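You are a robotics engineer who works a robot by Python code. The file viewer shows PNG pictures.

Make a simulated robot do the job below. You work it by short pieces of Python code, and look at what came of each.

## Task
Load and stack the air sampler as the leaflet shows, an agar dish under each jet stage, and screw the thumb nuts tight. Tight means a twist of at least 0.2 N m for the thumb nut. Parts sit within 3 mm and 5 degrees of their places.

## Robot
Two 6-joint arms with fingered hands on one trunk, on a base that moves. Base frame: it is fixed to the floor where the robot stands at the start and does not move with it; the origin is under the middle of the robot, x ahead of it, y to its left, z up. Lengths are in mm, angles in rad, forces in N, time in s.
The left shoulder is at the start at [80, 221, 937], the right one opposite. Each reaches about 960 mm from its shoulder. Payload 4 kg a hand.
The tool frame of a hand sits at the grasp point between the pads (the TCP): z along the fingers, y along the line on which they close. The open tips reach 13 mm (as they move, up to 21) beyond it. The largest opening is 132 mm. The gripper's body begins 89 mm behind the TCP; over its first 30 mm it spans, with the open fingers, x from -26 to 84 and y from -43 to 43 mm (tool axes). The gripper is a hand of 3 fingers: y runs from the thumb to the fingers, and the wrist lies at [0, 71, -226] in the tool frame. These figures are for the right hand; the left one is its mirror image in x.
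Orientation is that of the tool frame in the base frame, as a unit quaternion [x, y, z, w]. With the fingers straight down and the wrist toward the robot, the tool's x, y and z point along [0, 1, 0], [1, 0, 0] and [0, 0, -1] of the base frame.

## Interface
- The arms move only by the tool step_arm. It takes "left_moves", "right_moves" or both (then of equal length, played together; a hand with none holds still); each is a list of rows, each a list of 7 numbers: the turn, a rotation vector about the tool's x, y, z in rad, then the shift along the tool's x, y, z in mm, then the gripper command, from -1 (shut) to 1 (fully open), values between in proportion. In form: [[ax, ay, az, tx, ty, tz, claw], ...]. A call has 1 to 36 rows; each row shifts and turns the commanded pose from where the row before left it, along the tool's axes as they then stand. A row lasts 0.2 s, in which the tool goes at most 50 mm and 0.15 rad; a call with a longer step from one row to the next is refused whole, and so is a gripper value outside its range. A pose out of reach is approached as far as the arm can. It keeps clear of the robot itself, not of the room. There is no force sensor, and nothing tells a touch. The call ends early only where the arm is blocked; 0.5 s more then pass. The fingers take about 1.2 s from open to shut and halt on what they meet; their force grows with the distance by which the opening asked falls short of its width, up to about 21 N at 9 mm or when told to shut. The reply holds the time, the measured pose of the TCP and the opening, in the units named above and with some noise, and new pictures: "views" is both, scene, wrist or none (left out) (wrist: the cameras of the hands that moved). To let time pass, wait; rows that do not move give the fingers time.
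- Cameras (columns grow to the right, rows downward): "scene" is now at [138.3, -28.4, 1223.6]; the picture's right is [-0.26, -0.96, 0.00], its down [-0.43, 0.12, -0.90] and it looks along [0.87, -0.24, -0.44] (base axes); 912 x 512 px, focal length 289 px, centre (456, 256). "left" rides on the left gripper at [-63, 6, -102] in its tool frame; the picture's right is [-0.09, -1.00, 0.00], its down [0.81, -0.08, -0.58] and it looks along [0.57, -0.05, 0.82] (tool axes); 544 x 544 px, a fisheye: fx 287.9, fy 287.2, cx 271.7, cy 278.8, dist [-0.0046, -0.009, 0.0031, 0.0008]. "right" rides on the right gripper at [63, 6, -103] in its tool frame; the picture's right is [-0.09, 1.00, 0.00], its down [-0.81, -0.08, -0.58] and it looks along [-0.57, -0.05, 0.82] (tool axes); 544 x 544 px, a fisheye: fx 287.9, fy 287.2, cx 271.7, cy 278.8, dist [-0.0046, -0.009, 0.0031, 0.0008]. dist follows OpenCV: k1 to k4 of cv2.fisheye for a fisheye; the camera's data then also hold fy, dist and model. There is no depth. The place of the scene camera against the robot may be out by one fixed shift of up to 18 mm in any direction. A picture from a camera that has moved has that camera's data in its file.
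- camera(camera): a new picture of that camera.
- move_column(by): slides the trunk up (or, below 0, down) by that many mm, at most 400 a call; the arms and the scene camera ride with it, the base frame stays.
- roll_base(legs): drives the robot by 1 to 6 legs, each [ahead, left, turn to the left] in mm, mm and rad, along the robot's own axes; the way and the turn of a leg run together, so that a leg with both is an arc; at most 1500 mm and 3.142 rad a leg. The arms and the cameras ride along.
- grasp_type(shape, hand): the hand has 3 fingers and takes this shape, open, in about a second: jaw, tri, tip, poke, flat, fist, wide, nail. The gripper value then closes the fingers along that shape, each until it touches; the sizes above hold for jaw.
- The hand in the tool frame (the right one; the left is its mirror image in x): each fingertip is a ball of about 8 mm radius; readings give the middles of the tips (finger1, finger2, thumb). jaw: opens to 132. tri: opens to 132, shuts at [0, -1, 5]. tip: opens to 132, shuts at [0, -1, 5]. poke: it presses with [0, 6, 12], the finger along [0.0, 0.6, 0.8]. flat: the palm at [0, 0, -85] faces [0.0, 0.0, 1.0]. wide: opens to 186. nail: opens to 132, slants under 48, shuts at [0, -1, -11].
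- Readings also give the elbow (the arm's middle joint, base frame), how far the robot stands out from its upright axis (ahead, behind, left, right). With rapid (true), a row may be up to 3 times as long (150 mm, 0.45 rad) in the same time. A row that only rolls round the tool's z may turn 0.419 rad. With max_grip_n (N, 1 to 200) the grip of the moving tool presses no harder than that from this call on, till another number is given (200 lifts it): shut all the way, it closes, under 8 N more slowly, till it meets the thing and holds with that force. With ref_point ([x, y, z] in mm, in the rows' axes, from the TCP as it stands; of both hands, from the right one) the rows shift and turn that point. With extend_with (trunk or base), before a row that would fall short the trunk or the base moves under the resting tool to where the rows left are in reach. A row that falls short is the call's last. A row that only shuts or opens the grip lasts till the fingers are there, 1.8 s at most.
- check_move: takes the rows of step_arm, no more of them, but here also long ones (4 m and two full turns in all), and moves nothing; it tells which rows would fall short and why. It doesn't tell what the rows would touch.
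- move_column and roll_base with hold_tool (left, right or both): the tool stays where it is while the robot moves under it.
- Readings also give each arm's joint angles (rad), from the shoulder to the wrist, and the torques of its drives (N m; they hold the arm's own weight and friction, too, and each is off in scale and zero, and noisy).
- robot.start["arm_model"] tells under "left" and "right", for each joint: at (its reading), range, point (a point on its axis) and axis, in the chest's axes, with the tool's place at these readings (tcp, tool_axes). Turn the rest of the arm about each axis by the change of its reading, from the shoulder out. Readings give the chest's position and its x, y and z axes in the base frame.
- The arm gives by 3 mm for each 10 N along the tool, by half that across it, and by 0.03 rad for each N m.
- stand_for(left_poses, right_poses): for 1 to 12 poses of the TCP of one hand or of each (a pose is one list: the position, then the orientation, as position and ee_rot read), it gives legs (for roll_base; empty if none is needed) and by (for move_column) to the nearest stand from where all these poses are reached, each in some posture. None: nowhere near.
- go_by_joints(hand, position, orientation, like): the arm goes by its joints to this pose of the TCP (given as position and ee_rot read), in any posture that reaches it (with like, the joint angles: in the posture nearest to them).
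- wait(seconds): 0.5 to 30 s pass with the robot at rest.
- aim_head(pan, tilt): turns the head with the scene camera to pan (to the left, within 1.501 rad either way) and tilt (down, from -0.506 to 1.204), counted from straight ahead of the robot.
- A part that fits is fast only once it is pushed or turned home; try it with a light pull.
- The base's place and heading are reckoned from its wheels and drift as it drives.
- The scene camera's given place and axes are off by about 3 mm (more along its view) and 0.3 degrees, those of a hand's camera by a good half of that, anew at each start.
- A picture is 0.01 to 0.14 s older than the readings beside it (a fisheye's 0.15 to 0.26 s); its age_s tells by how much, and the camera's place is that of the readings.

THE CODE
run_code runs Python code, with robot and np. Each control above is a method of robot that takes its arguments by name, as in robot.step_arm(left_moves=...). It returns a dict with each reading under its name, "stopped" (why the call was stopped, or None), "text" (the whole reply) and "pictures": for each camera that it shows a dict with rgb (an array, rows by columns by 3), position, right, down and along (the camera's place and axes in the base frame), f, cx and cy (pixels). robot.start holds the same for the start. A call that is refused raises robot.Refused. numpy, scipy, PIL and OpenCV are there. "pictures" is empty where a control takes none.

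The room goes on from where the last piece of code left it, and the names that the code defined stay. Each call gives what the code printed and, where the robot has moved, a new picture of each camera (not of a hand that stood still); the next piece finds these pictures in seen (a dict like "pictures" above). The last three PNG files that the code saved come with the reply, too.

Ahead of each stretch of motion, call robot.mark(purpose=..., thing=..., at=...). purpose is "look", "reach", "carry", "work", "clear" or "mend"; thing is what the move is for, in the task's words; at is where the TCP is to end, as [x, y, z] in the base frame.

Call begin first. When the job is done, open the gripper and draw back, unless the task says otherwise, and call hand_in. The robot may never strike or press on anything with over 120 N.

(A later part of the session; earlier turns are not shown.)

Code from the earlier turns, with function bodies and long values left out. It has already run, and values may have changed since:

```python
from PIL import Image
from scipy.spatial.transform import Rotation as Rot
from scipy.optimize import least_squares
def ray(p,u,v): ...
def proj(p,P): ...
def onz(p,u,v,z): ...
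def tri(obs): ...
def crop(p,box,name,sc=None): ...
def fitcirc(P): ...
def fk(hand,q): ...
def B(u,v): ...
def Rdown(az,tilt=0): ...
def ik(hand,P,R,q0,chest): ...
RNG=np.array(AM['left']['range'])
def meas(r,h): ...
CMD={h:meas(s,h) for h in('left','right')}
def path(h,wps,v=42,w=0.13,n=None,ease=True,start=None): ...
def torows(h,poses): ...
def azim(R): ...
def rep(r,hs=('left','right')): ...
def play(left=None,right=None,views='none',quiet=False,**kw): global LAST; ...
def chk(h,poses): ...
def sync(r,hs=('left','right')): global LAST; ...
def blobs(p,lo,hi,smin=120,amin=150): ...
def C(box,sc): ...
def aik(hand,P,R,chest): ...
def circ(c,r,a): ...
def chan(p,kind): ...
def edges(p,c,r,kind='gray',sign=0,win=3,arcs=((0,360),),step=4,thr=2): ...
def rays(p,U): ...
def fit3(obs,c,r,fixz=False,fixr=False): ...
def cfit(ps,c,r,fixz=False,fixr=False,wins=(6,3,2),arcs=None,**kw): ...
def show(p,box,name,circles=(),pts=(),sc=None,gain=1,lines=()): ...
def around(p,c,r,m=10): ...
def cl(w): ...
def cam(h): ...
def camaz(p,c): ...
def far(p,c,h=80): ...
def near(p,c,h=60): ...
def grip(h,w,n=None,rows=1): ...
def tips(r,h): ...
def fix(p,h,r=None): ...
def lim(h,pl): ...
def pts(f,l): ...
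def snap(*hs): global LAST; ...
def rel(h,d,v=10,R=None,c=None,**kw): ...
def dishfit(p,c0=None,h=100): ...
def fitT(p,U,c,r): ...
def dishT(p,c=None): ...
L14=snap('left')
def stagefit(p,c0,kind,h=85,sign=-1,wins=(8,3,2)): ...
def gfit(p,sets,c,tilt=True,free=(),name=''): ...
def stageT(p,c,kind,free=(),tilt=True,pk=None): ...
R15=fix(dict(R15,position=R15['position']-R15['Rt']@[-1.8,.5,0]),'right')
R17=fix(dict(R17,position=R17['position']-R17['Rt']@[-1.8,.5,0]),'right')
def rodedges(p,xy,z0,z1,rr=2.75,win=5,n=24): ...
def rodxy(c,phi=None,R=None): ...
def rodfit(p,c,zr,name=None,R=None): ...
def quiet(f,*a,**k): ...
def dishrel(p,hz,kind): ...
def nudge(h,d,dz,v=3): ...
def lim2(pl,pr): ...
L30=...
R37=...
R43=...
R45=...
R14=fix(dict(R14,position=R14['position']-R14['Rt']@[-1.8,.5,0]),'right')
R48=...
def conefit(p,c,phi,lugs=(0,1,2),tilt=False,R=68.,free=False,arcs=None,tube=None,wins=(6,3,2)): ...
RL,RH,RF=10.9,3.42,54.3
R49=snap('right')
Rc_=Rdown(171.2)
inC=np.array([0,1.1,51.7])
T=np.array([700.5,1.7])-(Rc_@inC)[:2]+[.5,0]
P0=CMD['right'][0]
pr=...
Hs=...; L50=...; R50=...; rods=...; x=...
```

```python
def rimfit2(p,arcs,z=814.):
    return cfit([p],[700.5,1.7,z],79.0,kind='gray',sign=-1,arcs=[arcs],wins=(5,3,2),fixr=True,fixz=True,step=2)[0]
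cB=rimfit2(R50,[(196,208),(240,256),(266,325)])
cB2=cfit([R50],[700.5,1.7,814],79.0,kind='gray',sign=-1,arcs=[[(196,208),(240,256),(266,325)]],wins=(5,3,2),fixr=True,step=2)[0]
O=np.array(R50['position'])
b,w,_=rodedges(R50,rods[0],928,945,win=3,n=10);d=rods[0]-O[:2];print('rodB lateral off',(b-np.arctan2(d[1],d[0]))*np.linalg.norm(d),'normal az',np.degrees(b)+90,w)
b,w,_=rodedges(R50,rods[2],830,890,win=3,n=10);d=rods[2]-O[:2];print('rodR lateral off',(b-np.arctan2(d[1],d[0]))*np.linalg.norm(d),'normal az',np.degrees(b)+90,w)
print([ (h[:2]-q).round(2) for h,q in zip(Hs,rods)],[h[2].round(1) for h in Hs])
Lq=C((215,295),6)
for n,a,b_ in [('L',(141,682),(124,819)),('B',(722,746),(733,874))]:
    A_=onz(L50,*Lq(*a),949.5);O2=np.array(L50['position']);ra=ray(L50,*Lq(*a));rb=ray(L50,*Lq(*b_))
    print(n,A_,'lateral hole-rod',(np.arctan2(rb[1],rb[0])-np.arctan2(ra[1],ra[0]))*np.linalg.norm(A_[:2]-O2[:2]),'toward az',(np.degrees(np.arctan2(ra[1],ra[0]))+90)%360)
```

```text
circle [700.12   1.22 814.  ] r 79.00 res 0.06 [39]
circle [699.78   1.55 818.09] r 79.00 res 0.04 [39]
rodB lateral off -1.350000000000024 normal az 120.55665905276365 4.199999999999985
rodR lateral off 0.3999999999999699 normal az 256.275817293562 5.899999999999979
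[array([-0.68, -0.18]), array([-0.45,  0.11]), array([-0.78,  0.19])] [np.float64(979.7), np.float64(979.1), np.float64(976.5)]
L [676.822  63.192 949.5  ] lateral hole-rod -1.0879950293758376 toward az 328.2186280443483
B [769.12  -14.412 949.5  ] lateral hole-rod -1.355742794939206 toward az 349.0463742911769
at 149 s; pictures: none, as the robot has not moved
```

```python
P0,R0_=CMD['right'];W=Rot.from_rotvec([-.014,.016,.002]).as_matrix();fl=R0_@[-.8,.5,51.9]
P1=P0+fl-W@fl+[.6,-.5,-19.5];R1=W@R0_
r=play(right=path('right',[(P1,R1,None)],v=7))
L51,R51=snap('left','right')
def conenow(p,c=None):
    x,Hs=conefit(p,p['P']+p['Rt']@[-.8,.5,51.9] if c is None else c,np.radians(azim(p['Rt'])-180.8),lugs=(0,2),tilt=True,arcs=[(245,335),(140,215)],wins=(8,4,2))
    cB=rimfit2(p,[(196,208),(240,256),(266,325)]);print('cone-rim',(x[:3]-cB).round(2));return x,Hs,cB
x,Hs,cB=conenow(R51)
rods=rodxy(cB,np.radians(-9.45))
show(R51,(130,60,400,270),'a.png',[([*q,948.5],2.9) for q in rods],sc=5,gain=1.2)
show(L51,(215,380,360,460),'b.png',sc=9)
```

```text
right P [ 703.    -0.2 1011.1] az 171.0 err [-0.518 -1.96  -0.394] [ 0.001 -0.004 -0.006] w 23.8 q [-0.78  0.46  0.    1.92 -0.57 -1.88 -2.53]
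t 150.2 stopped None chest [226.2, -88.5, 1335.8]
cone [700.11   0.62 957.44] phi -9.58 tilt [-0.58 -0.4 ] dr [0. 0. 0.] res 0.10 inTool [-0.88  0.42 51.89] phi-yaw -180.80
circle [700.08   0.2  814.  ] r 79.00 res 0.04 [41]
cone-rim [  0.03   0.42 143.44]
a.png (130, 60, 400, 270) scale 5
b.png (215, 380, 360, 460) scale 9
at 151 s; pictures: scene, right, a.png, b.png
```

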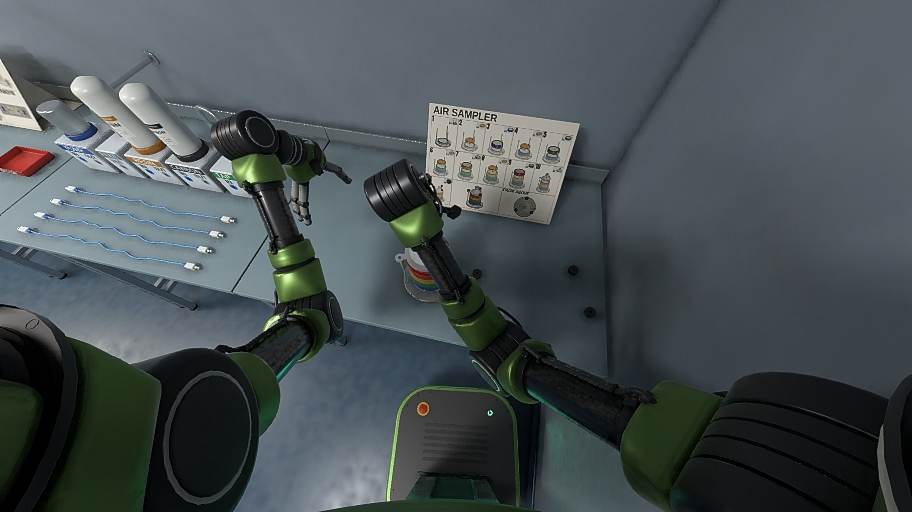

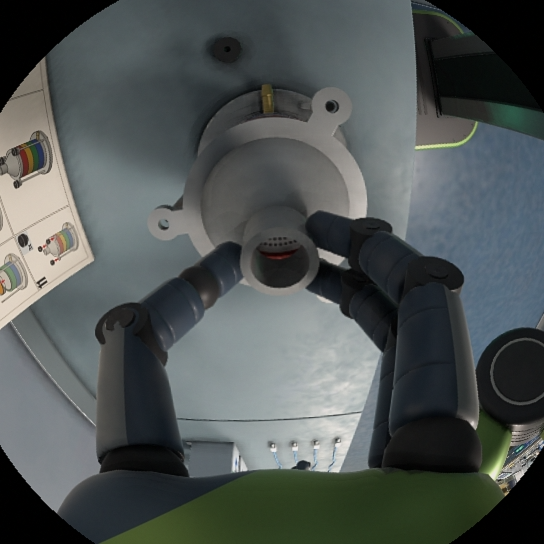

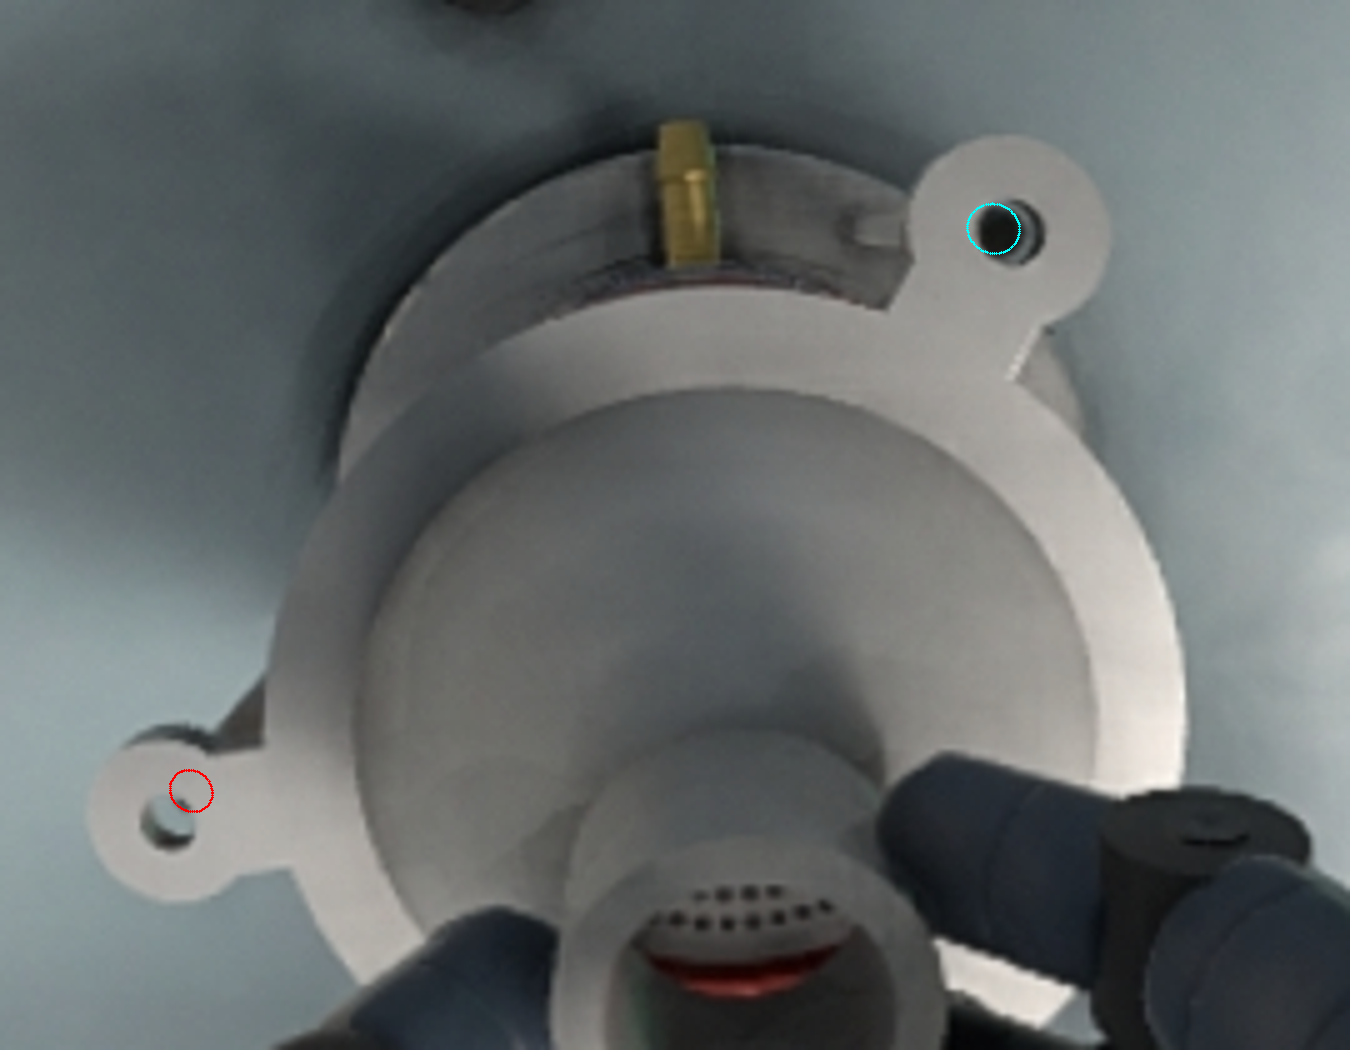

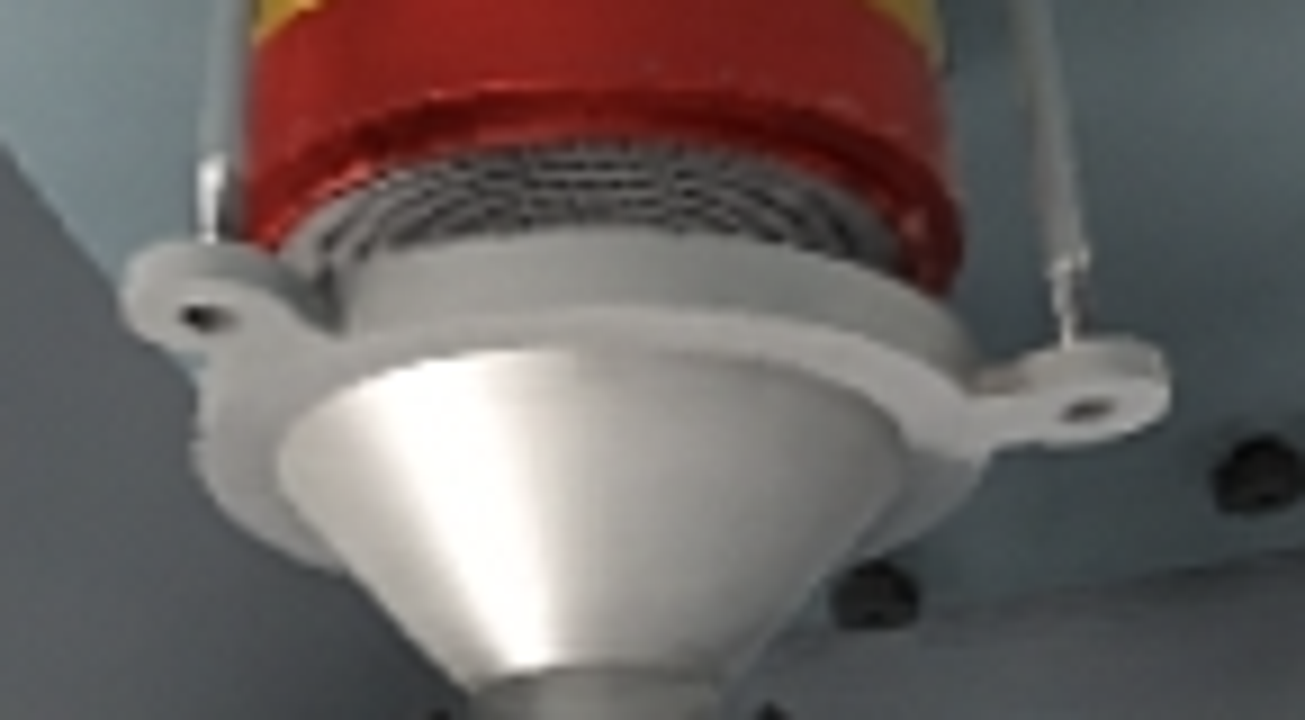

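```python
r=nudge('right',[0,-.2],-8,v=3)
R52=snap('right');x,Hs,cB=conenow(R52)
inn=R52['Rt'].T@(x[:3]-R52['P'])
if np.hypot(*np.degrees(x[4:6]))<1.3 and inn[2]>51.2:
    r=nudge('right',[0,0],-(x[2]-936.0),v=4)
    L53,R53=snap('left','right');x,Hs,cB=conenow(R53)
    show(L53,(215,380,360,460),'b.png',sc=9)
else: R53=R52
show(R53,(130,60,400,270),'a.png',sc=5,gain=1.2)
```

```text
right P [ 702.3    0.4 1004.1] az 171.0 err [-1.218 -1.16   0.606] [ 0.001 -0.004 -0.006] w 23.8 q [-0.78  0.45  0.    1.92 -0.57 -1.86 -2.52]
t 151.7 stopped None chest [226.2, -88.5, 1335.8]
cone [699.67   1.02 949.97] phi -9.74 tilt [-0.64 -0.55] dr [0. 0. 0.] res 0.09 inTool [-0.86  0.46 51.94] phi-yaw -180.80
circle [700.3    0.77 814.  ] r 79.00 res 0.04 [41]
cone-rim [ -0.63   0.25 135.97]
right P [701.2   1.  989.5] az 171.0 err [-2.318 -0.56  -0.024] [ 0.001 -0.004 -0.006] w 23.8 q [-0.78  0.43  0.    1.9  -0.56 -1.83 -2.5 ]
t 153.5 stopped None chest [226.2, -88.4, 1335.8]
cone [700.1    1.35 937.32] phi -9.48 tilt [-0.15 -0.39] dr [0. 0. 0.] res 0.12 inTool [-0.47  0.48 51.92] phi-yaw -180.72
circle [700.48   1.21 814.  ] r 79.00 res 0.06 [43]
cone-rim [ -0.37   0.14 123.32]
b.png (215, 380, 360, 460) scale 9
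a.png (130, 60, 400, 270) scale 5
at 154 s; pictures: scene, right, b.png, a.png
```

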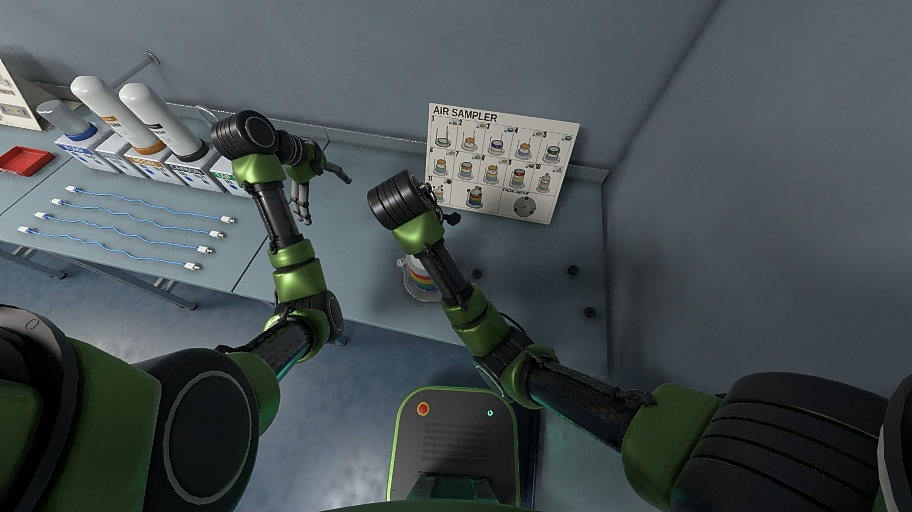

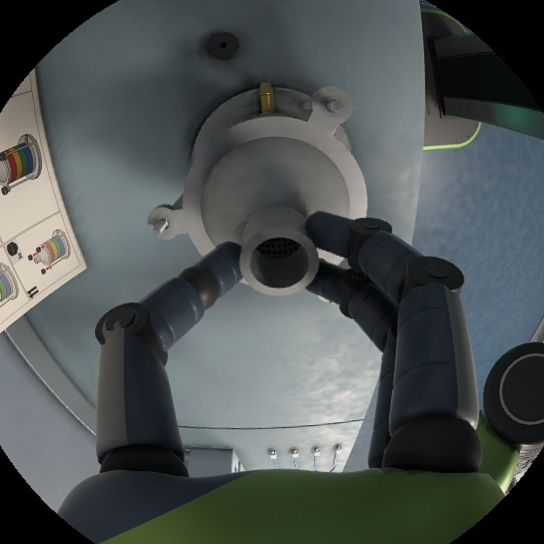

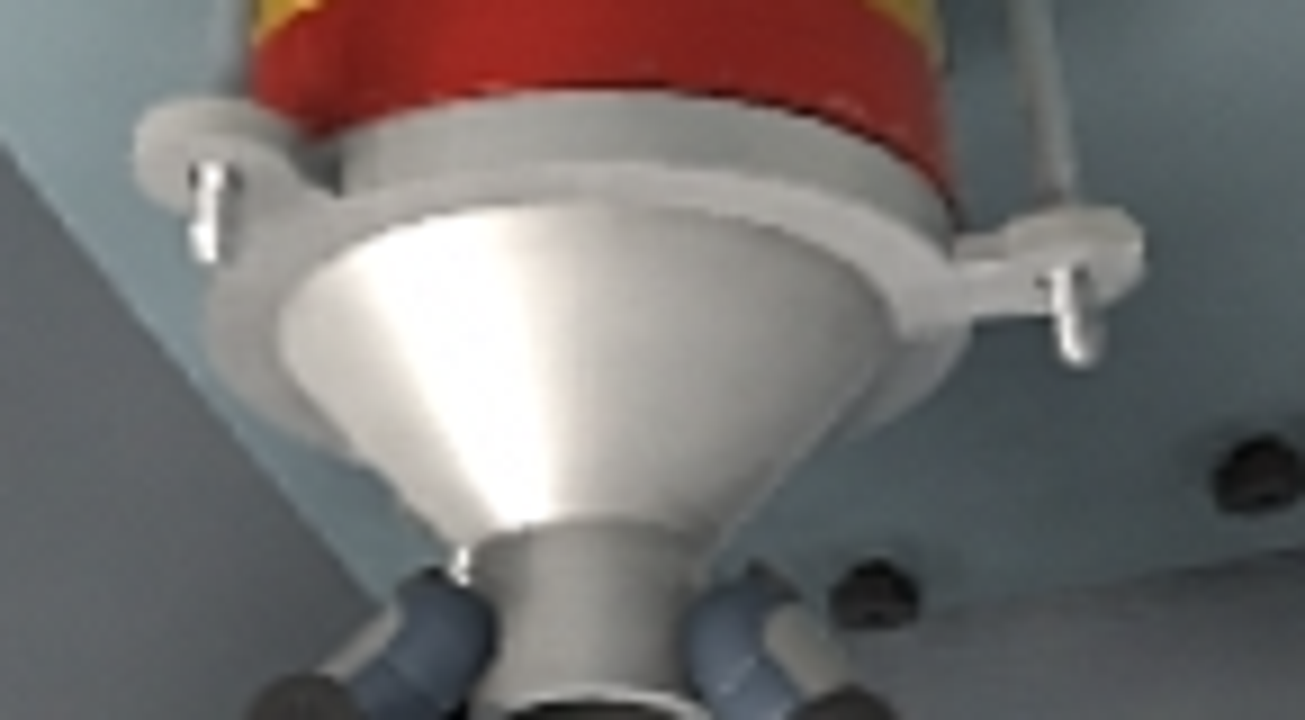

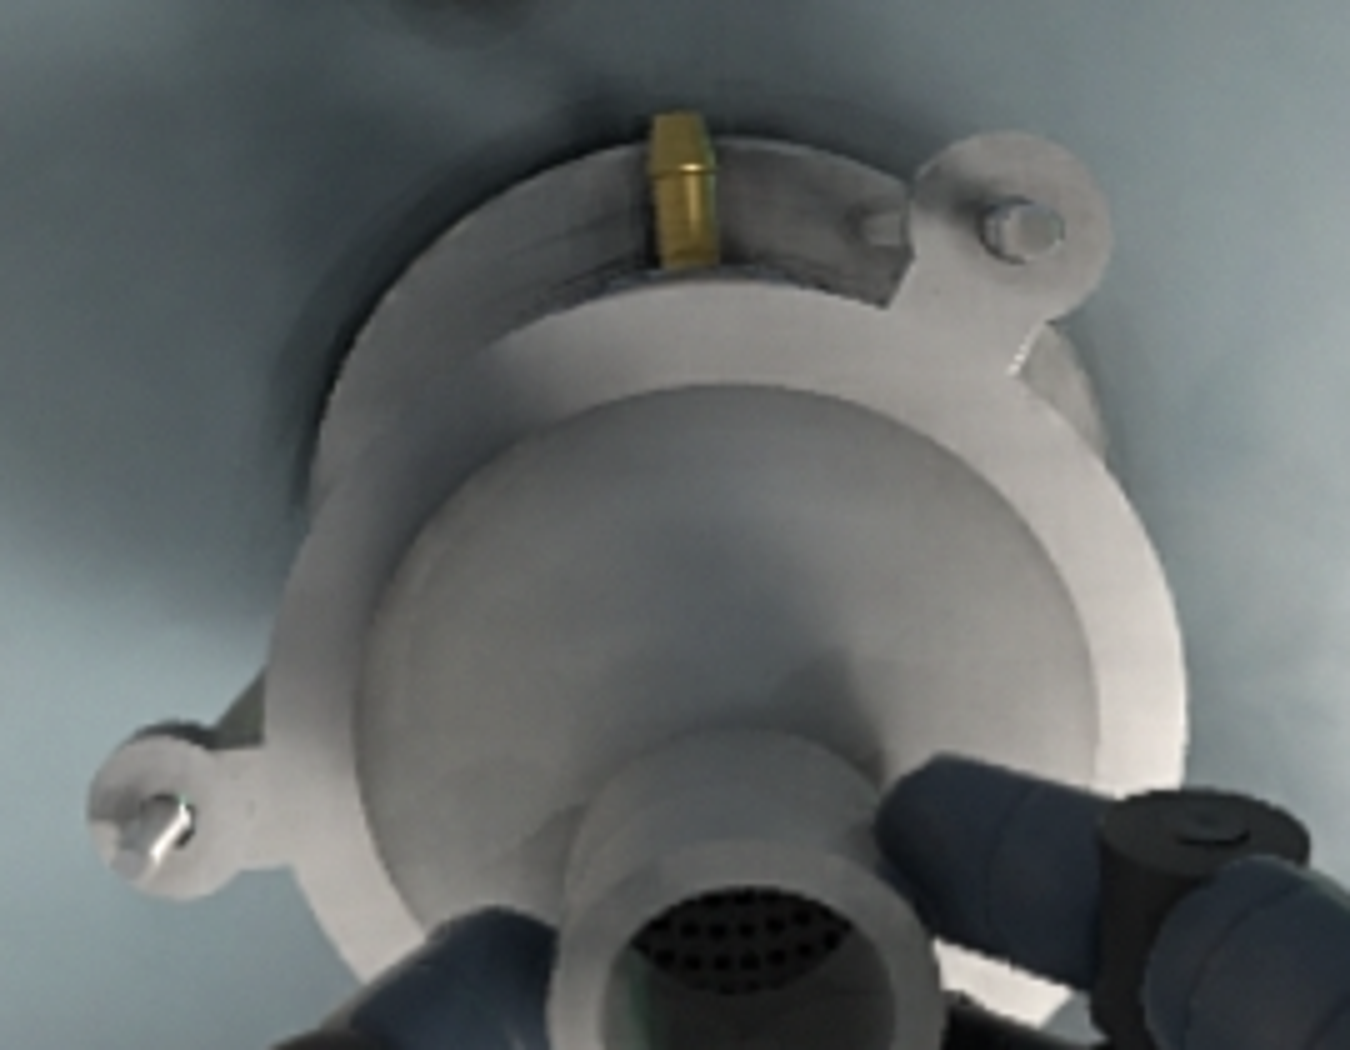

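```python
P0,R0_=CMD['right']
robot.mark(purpose='work',thing='inlet cone',at=[701,1,987])
r=play(right=[(P0+[0.3,0,-1.5],R0_,-1),(P0+[0.3,0,-3],R0_,-1),(P0+[0.3,0,-3],R0_,-1)])
robot.mark(purpose='clear',thing='inlet cone',at=[701,0,1020])
r=play(right=[(P0+[0.3,0,-2],R0_,cl(56))]*2)
L54,R54=snap('left','right');x,Hs,cB=conenow(R54)
def tile(items,name,sz=300,gain=2.5):
    ims=[]
    for p,(u,v),h in items:
        a=np.clip(p['rgb'].astype(float)*gain,0,255).astype(np.uint8)
        ims.append(np.array(Image.fromarray(a).crop((int(u-h),int(v-h),int(u+h),int(v+h))).resize((sz,sz),Image.BICUBIC)))
    while len(ims)%4: ims.append(np.zeros_like(ims[0]))
    Image.fromarray(np.vstack([np.hstack(ims[i:i+4]) for i in range(0,len(ims),4)])).save(name)
tile([(R37,(431,179),36),(R43,(483,151),36),(R15,(63,147),30),(R17,(18,170),36),(R17,(282,432),24),(L14,(372,354),28),(L30,(356,308),24),(R14,(209,32),30),(R43,(15,300),30),(R43,(28,120),24),(R15,(278,387),22),(R45,(285,15),30)],'a.png')
show(L54,(215,380,360,460),'b.png',sc=9)
```

```text
right P [703.    1.6 988.3] az 171.0 err [-0.818  0.04   1.776] [ 0.001 -0.004 -0.006] w 24.0 q [-0.78  0.42  0.    1.9  -0.56 -1.83 -2.5 ]
t 154.6 stopped None chest [225.9, -88.6, 1335.9]
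right P [702.4   2.1 986.5] az 171.0 err [-1.418  0.54  -1.024] [ 0.001 -0.004 -0.006] w 51.0 q [-0.78  0.42  0.    1.9  -0.56 -1.83 -2.5 ]
t 155.6 stopped None chest [226.1, -88.5, 1335.8]
cone [700.38   1.11 936.61] phi -9.69 tilt [ 0.15 -0.4 ] dr [0. 0. 0.] res 0.14 inTool [ 0.06  0.53 50.6 ] phi-yaw -180.83
circle [701.09   0.86 814.  ] r 79.00 res 0.05 [42]
cone-rim [ -0.71   0.25 122.61]
b.png (215, 380, 360, 460) scale 9
at 156 s; pictures: scene, right, a.png, b.png
```

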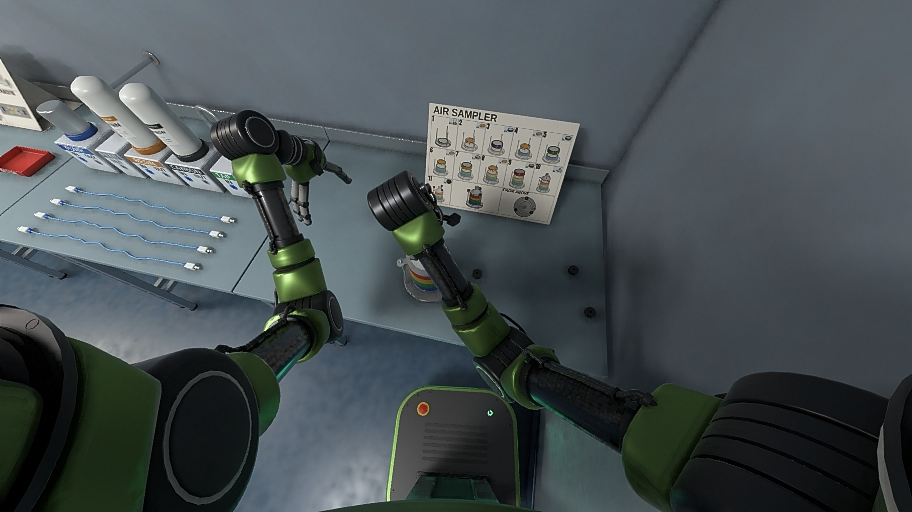

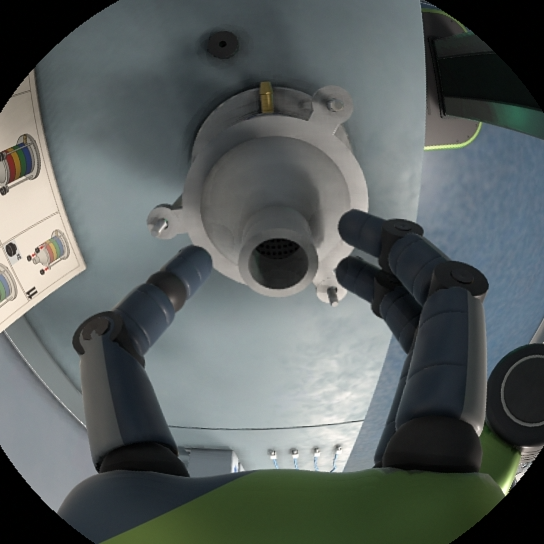

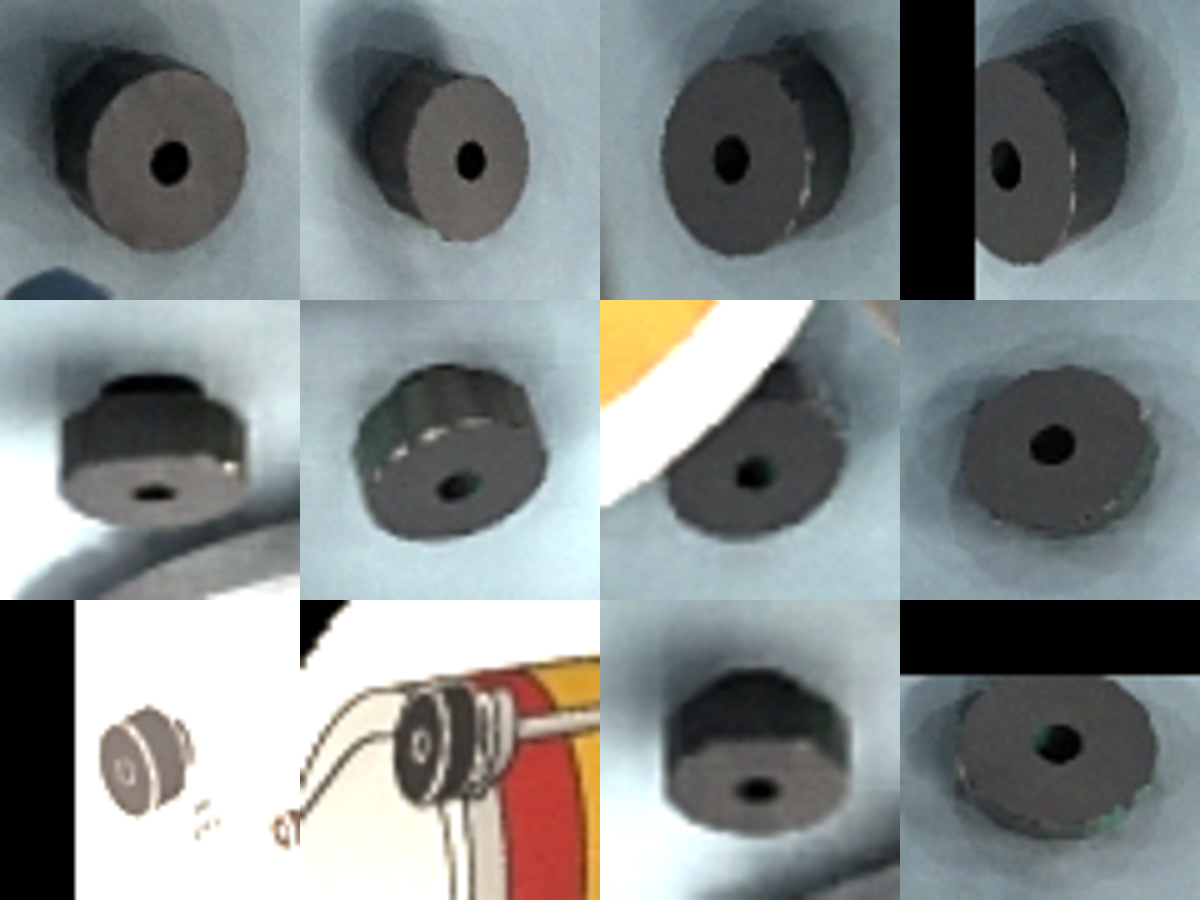

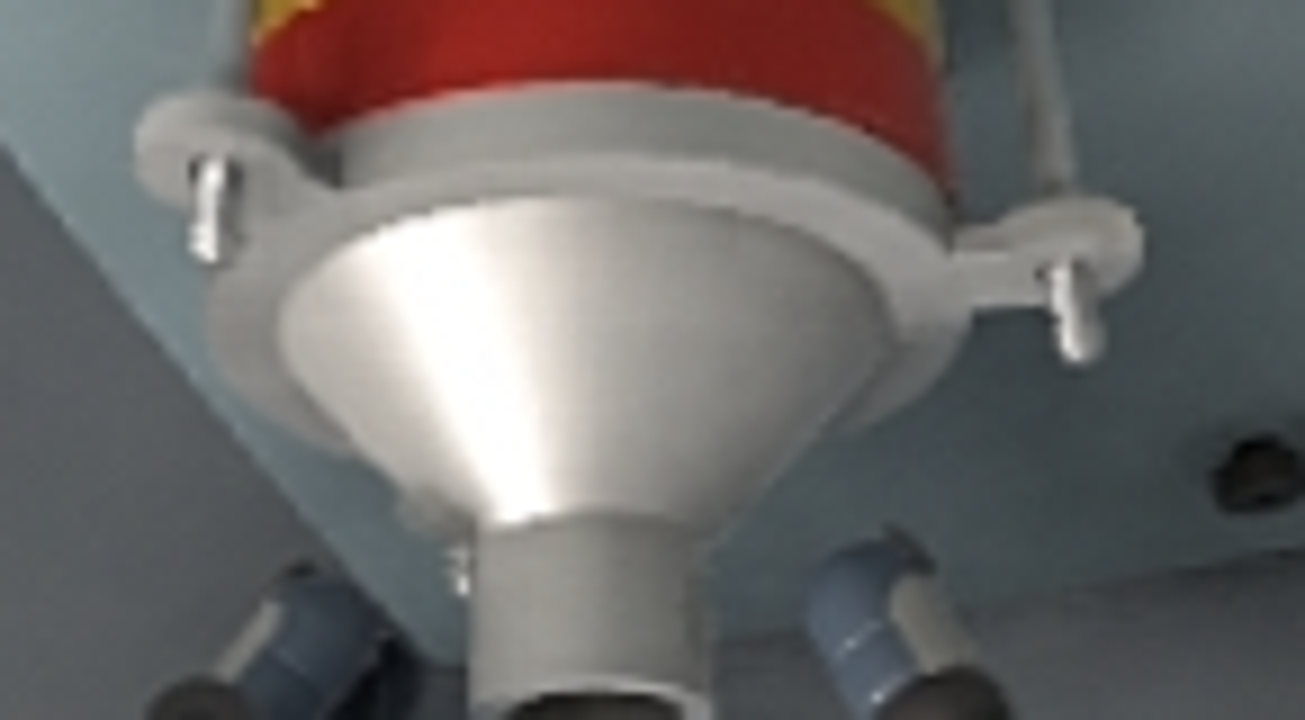

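```python
def ontool(p,u,v,x):
    d=p['Rt'].T@ray(p,u,v);o=p['Rt'].T@(np.array(p['position'])-p['P']);return o+d*(x-o[0])/d[0]
show(R49,(80,200,280,480),'a.png',sc=4,gain=1.8)
show(R49,(290,195,500,480),'b.png',sc=4,gain=1.8)
def nutfit(p,c,r=13.,fixz=True,fixr=False,h=80):
    c=np.array(c,float)
    ch,rh=cfit([p],c,3.0,kind='gray',sign=1,wins=(4,2),fixz=True,step=15)
    return ch,rh
N={}
for n,obs in [('n1',[(R43,487.7,153.4),(R17,282.5,439),(R54,223,44),(R45,286.7,14.5)]),('n3',[(R37,435.6,181.7),(R17,7.3,173.5),(R15,59.2,149)])]:
    X,e=tri(obs);print(n,X,e);N[n]=X
for p,n in((R43,'n1'),(R37,'n3'),(R15,'n3'),(R17,'n1')):
    ch,rh=nutfit(p,N[n]);cfit([p],ch,13,kind='gray',sign=1,arcs=[far(p,ch,80)],wins=(4,2),fixz=True)
N['n2']=onz(R14,209.5,31,N['n1'][2]);print(N)
show(R17,(258,408,306,456),'c.png',[(nutfit(R17,N['n1'])[0]-[0,0,d],r_) for d,r_ in((0,13),(11,13),(18,7.5))],sc=16,gain=2)
```

```text
a.png (80, 200, 280, 480) scale 4
b.png (290, 195, 500, 480) scale 4
n1 [ 712.464 -128.798  816.379] [array([-1.7, -0.4]), array([1.8, 0.5]), array([0., 0.]), array([-0.5, -1.5])]
n3 [ 739.093 -409.807  815.701] [array([-0.1,  0.8]), array([-0.2, -0.8]), array([ 0.2, -0.1])]
circle [ 710.96 -129.11  816.38] r 3.15 res 0.06 [24]
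circle [ 710.94 -129.15  816.38] r 13.52 res 0.07 [40]
circle [ 739.   -410.29  815.7 ] r 3.23 res 0.05 [24]
circle [ 739.15 -410.65  815.7 ] r 13.95 res 0.08 [40]
circle [ 739.36 -410.42  815.7 ] r 3.20 res 0.06 [24]
circle [ 739.16 -410.46  815.7 ] r 13.60 res 0.08 [40]
circle [ 712.99 -131.82  816.38] r 2.95 res 0.17 [24]
circle [ 711.83 -132.09  816.38] r 14.48 res 0.08 [15]
{'n1': array([ 712.464, -128.798,  816.379]), 'n3': array([ 739.093, -409.807,  815.701]), 'n2': array([ 613.366, -434.501,  816.379])}
circle [ 712.99 -131.82  816.38] r 2.95 res 0.17 [24]
circle [ 712.99 -131.82  816.38] r 2.95 res 0.17 [24]
circle [ 712.99 -131.82  816.38] r 2.95 res 0.17 [24]
c.png (258, 408, 306, 456) scale 16
at 156 s; pictures: a.png, b.png, c.png
```

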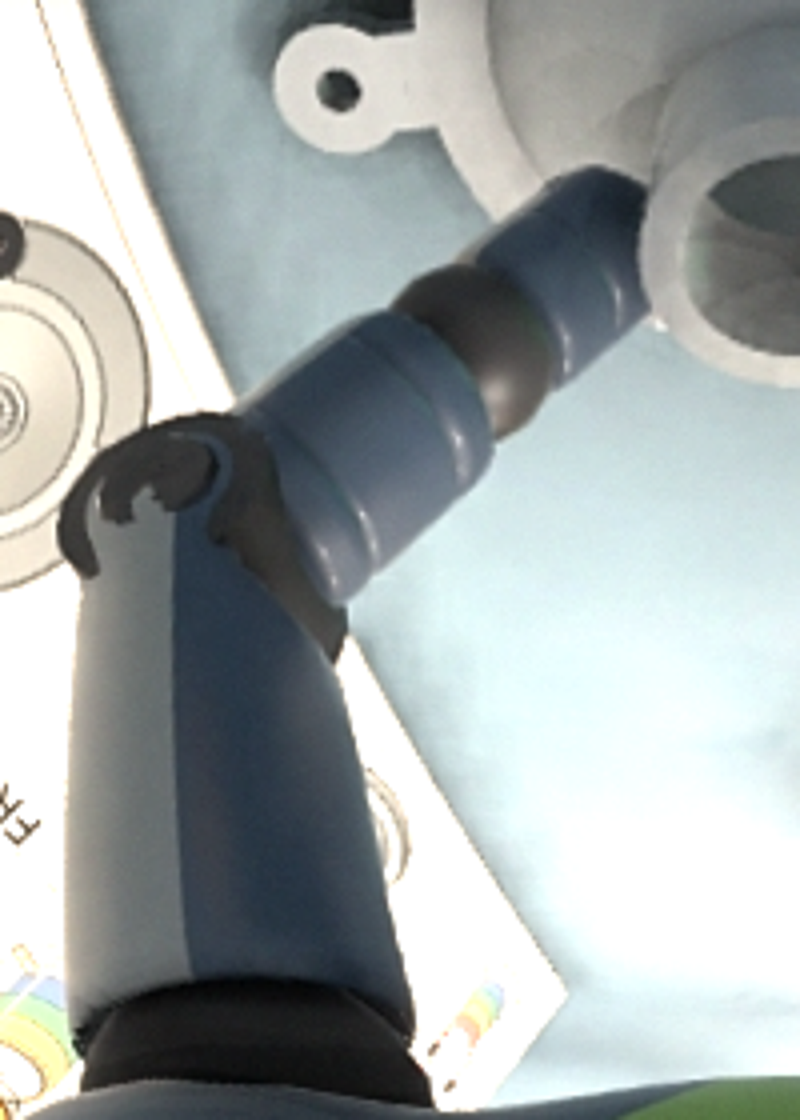

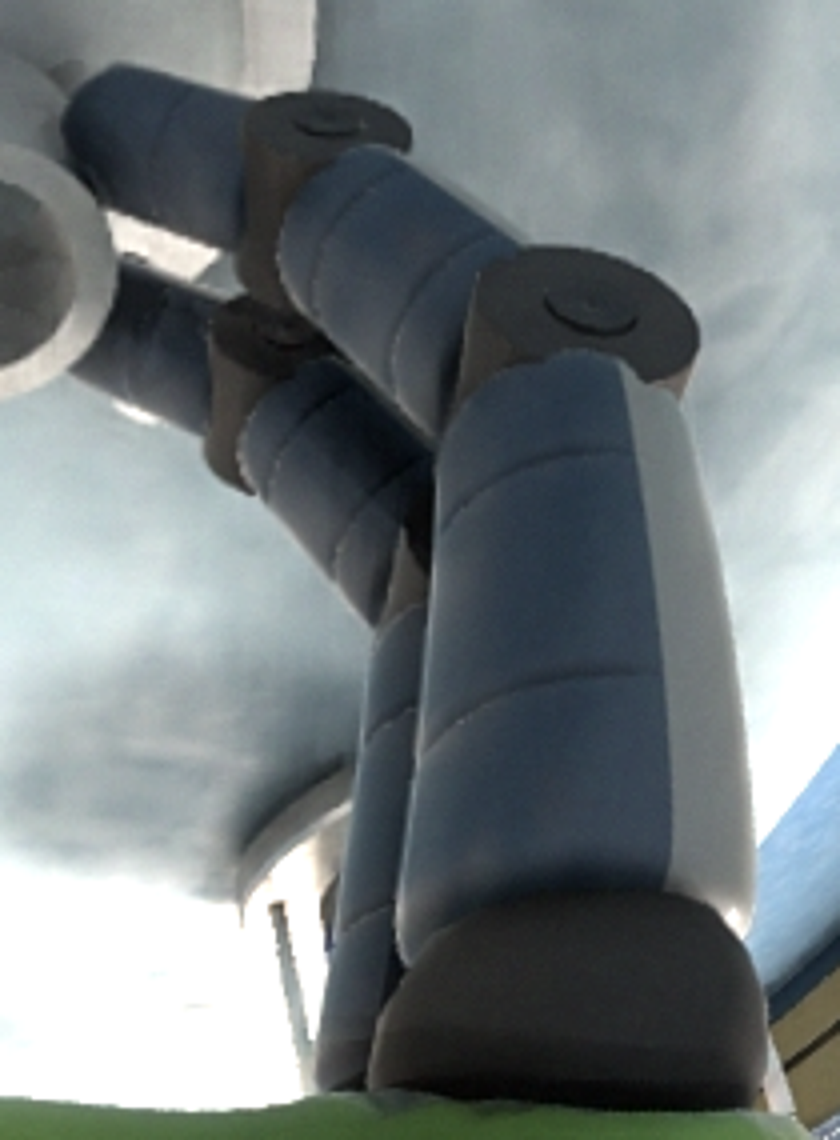

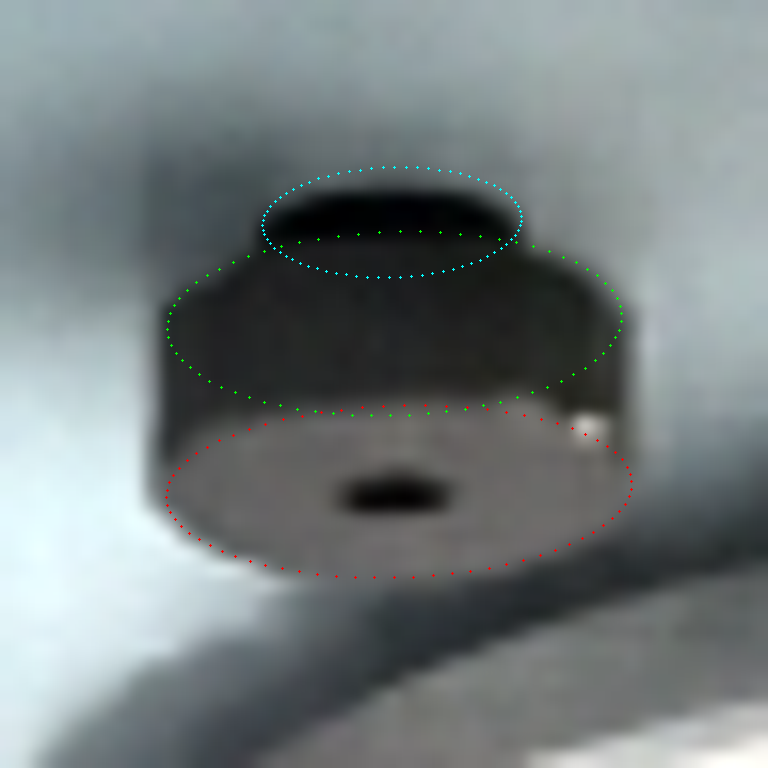

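```python
Fa=C((80,200),4);Fb=C((290,195),4)
print('thumb PIP',ontool(R49,*Fa(150,475),11),'outer',ontool(R49,*Fa(58,530),11),'DIP',ontool(R49,*Fa(470,350),0),ontool(R49,*Fa(395,300),0),'base',ontool(R49,*Fa(250,1060),0))
print('f1 PIP',ontool(R49,*Fb(590,310),22.5),'outer',ontool(R49,*Fb(700,335),22.5),'DIP',ontool(R49,*Fb(328,122),21),ontool(R49,*Fb(411,137),21),'base',ontool(R49,*Fb(570,1020),12))
ROD=dict(zip('BLR',rodxy([700.6,1.4],np.radians(-9.45))));print(ROD)
def okq(q): return np.all(q[[0,1,3,4,5,6]]>RNG[[0,1,3,4,5,6],0]+.03) and np.all(q[[0,1,3,4,5,6]]<RNG[[0,1,3,4,5,6],1]-.03)
for up in (0,100,150,200):
    ch=np.array([226,-90,1336+up])
    print('up',up)
    for k,q in ROD.items():
        print(' ',k,''.join('#' if okq(aik('right',[*q,962],Rdown(a),ch)) else '.' for a in range(0,360,5)))
    for k in N: print(' ',k,''.join('#' if okq(aik('right',[*N[k][:2],815],Rdown(a),ch)) else '.' for a in range(0,360,5)))
print('    '+''.join('%-6d'%a for a in range(0,360,30)))
```

```text
thumb PIP [ 11.    -47.501 -45.944] outer [ 11.    -53.646 -51.902] DIP [  0.    -29.944 -17.435] [  0.    -40.447  -7.515] base [ -0.    -31.318 -85.338]
f1 PIP [ 22.5    41.232 -50.589] outer [ 22.5    47.832 -54.156] DIP [ 21.     33.157 -19.657] [ 21.     39.293 -23.106] base [ 12.     27.485 -88.608]
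{'B': array([767.677,  -9.765]), 'L': array([676.73 ,  65.073]), 'R': array([657.392, -51.108])}
up 0
  B ...........................##############....###############............
  L ..............................#############.....#############...........
  R ..............................###########.....###########...............
  n1 ......................##################...##################...........
  n3 ..............##################....##################..................
  n2 ..............#################...################......................
up 100
  B .......................##################....###################........
  L ..........................##################...##################.......
  R ..........................################....###############...........
  n1 ................########################...#######################......
  n3 .........########################..########################.............
  n2 .........######################..######################.................
up 150
  B ....................######################...#####################......
  L ........................####################...#####################....
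  R ........................##################...##################.........
  n1 #.........##############################..##############################
  n3 ...##############################..##############################.......
  n2 ......#########################..#########################..............
up 200
  B ..............############################...###########################
  L ....................########################...########################.
  R ......................####################...#####################......
  n1 ########################################..##############################
  n3 #################################..#####################################
  n2 ###############################..################################.......
    0     30    60    90    120   150   180   210   240   270   300   330
at 156 s; pictures: none, as the robot has not moved
```

```python
P0=CMD['right'][0]
pr=path('right',[(P0+[-5,-35,10],None,None),([706,-115,965],Rdown(176),cl(46)),([713,-129,900],Rdown(180),None),([713,-129,858],None,None)],v=34)
if lim('right',pr):
    robot.mark(purpose='reach',thing='thumb nut',at=[712,-129,816])
    r=play(right=pr)
    r=robot.move_column(by=200,hold_tool='both');print(r['stopped']);rep(r);LAST=r
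    R55=snap('right');print(R55['P'],LAST['right_fingertips'])
    def nutnow(p,c,fixz=False,h=50):
        c=np.array(c,float)
        ch,_=quiet(cfit,[p],c,3.1,kind='gray',sign=1,wins=(8,4,2),fixz=True,step=15)
        co,ro_=quiet(cfit,[p],ch,13.5,kind='gray',sign=0,arcs=[far(p,ch,h)],wins=(3,2),fixz=True,fixr=True)
        return ch,co
    ch,rh=cfit([R55],[712,-129,816.4],3.1,kind='gray',sign=1,wins=(8,4,2),fixz=True,step=15)
    cfit([R55],ch,13.5,kind='gray',sign=1,arcs=[far(R55,ch,90)],wins=(4,2),fixz=True);print(R55['Rt'].T@(ch-R55['P']))
```

```text
qmin [-0.75  0.06  0.    1.95 -0.55 -1.85 -2.74] qmax [-0.49  0.4   0.    2.13 -0.31 -1.4  -2.54]
every row is in reach
right P [ 712.  -129.3  859.3] az 180.2 err [-1.  -0.3  1.3] [-0.003 -0.003  0.003] w 45.7 q [-0.5   0.06  0.    1.98 -0.32 -1.41 -2.7 ]
t 158.2 stopped None chest [225.8, -89.1, 1335.8]
None
left P [ 809.   255.7 1005.5] az 150.4 err [-1.  -4.3  0.5] [-0.003  0.001  0.006] w 131.1 q [ 0.36  0.25  0.    1.58  0.53 -1.37  2.28]
right P [ 712.5 -129.6  858.9] az 180.2 err [-0.5 -0.6  0.9] [-0.003 -0.003  0.003] w 45.7 q [-0.5   0.03  0.    1.43 -0.42 -0.86 -2.47]
t 161.9 stopped None chest [225.7, -90.3, 1536.1]
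[ 711.751 -128.912  857.426] [[11.8, 31.1, 5.0], [-11.4, 31.2, 5.2], [0.4, -32.2, 3.8]]
circle [ 713.03 -129.31  816.4 ] r 3.21 res 0.12 [24]
circle [ 712.95 -129.48  816.4 ] r 13.55 res 0.10 [45]
[ 0.352 -1.19  41.031]
at 162 s; pictures: scene, right
```

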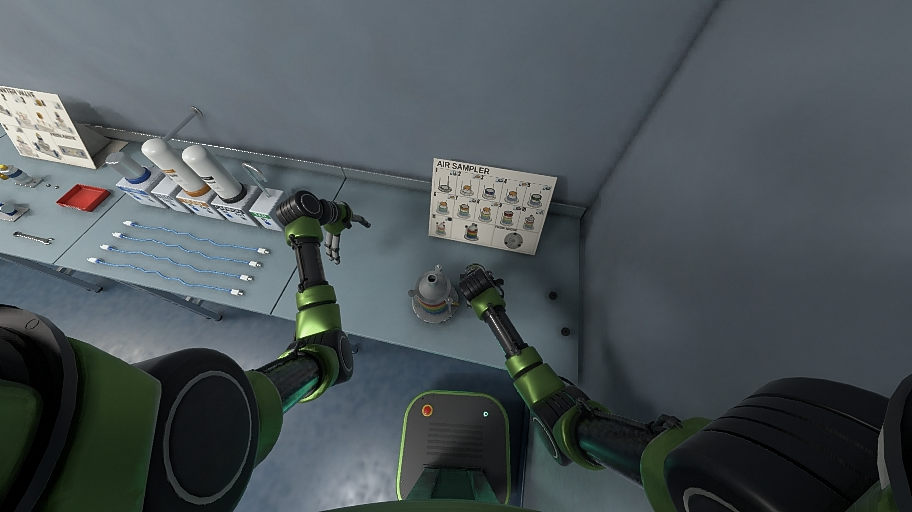

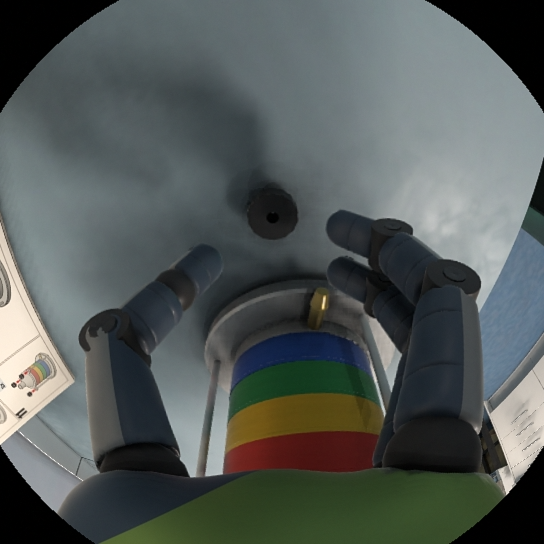

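```python
r=rel('right',[2.0,-.4,-41.2],v=20,c=cl(42))
R56=snap('right')
def nutfit(p,c0=None,verbose=True):
    """nut top: hole + far rim, r known"""
    c=p['P']+p['Rt']@[0,1,0] if c0 is None else np.array(c0,float);a=camaz(p,c)
    for w in (7,3,2):
        Uh=edges(p,c,3.15,kind='gray',sign=1,win=min(w,5),step=15,thr=.5)
        Uo=edges(p,c,13.5,kind='gray',sign=0,arcs=((a+125,a+235),),win=w,step=5,thr=.5)
        x=quiet(gfit,p,[(Uh,3.15,0),(Uo,13.5,0)],c,False);c=x[:3]
    if verbose: print('nut',c.round(2),'inTool',(p['Rt'].T@(c-p['P'])).round(2),len(Uh),len(Uo))
    return c
c=nutfit(R56,[713,-129.3,816.4])
r=grip('right',None,10)
R57=snap('right');c2=nutfit(R57,c)
show(R56,(215,190,335,300),'a.png',[(c,3.15),(c,13.5)],sc=8,gain=2)
show(R57,(215,190,335,300),'b.png',[(c2,3.15),(c2,13.5)],sc=8,gain=2)
```

```text
right P [ 714.2 -130.8  816.8] az 180.2 err [-0.8 -1.4 -0. ] [-0.003 -0.003  0.003] w 41.8 q [-0.5   0.07  0.    1.26 -0.47 -0.74 -2.4 ]
t 163.7 stopped None chest [225.8, -90.2, 1536.2]
nut [ 711.3  -129.46  816.03] inTool [-0.37  0.33  0.13] 24 23
right P [ 714.2 -130.7  817.1] az 180.2 err [-0.8 -1.3  0.3] [-0.003 -0.003  0.003] w 18.0 q [-0.5   0.06  0.    1.26 -0.47 -0.74 -2.4 ]
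t 165.6 stopped None chest [225.8, -90.2, 1536.2]
[[13.0, 18.8, 4.9], [-12.5, 14.8, 5.3], [0.6, -18.9, 4.4]]
nut [ 710.64 -131.61  819.25] inTool [ 1.67  0.98 -3.  ] 24 21
a.png (215, 190, 335, 300) scale 8
b.png (215, 190, 335, 300) scale 8
at 166 s; pictures: scene, right, a.png, b.png
```

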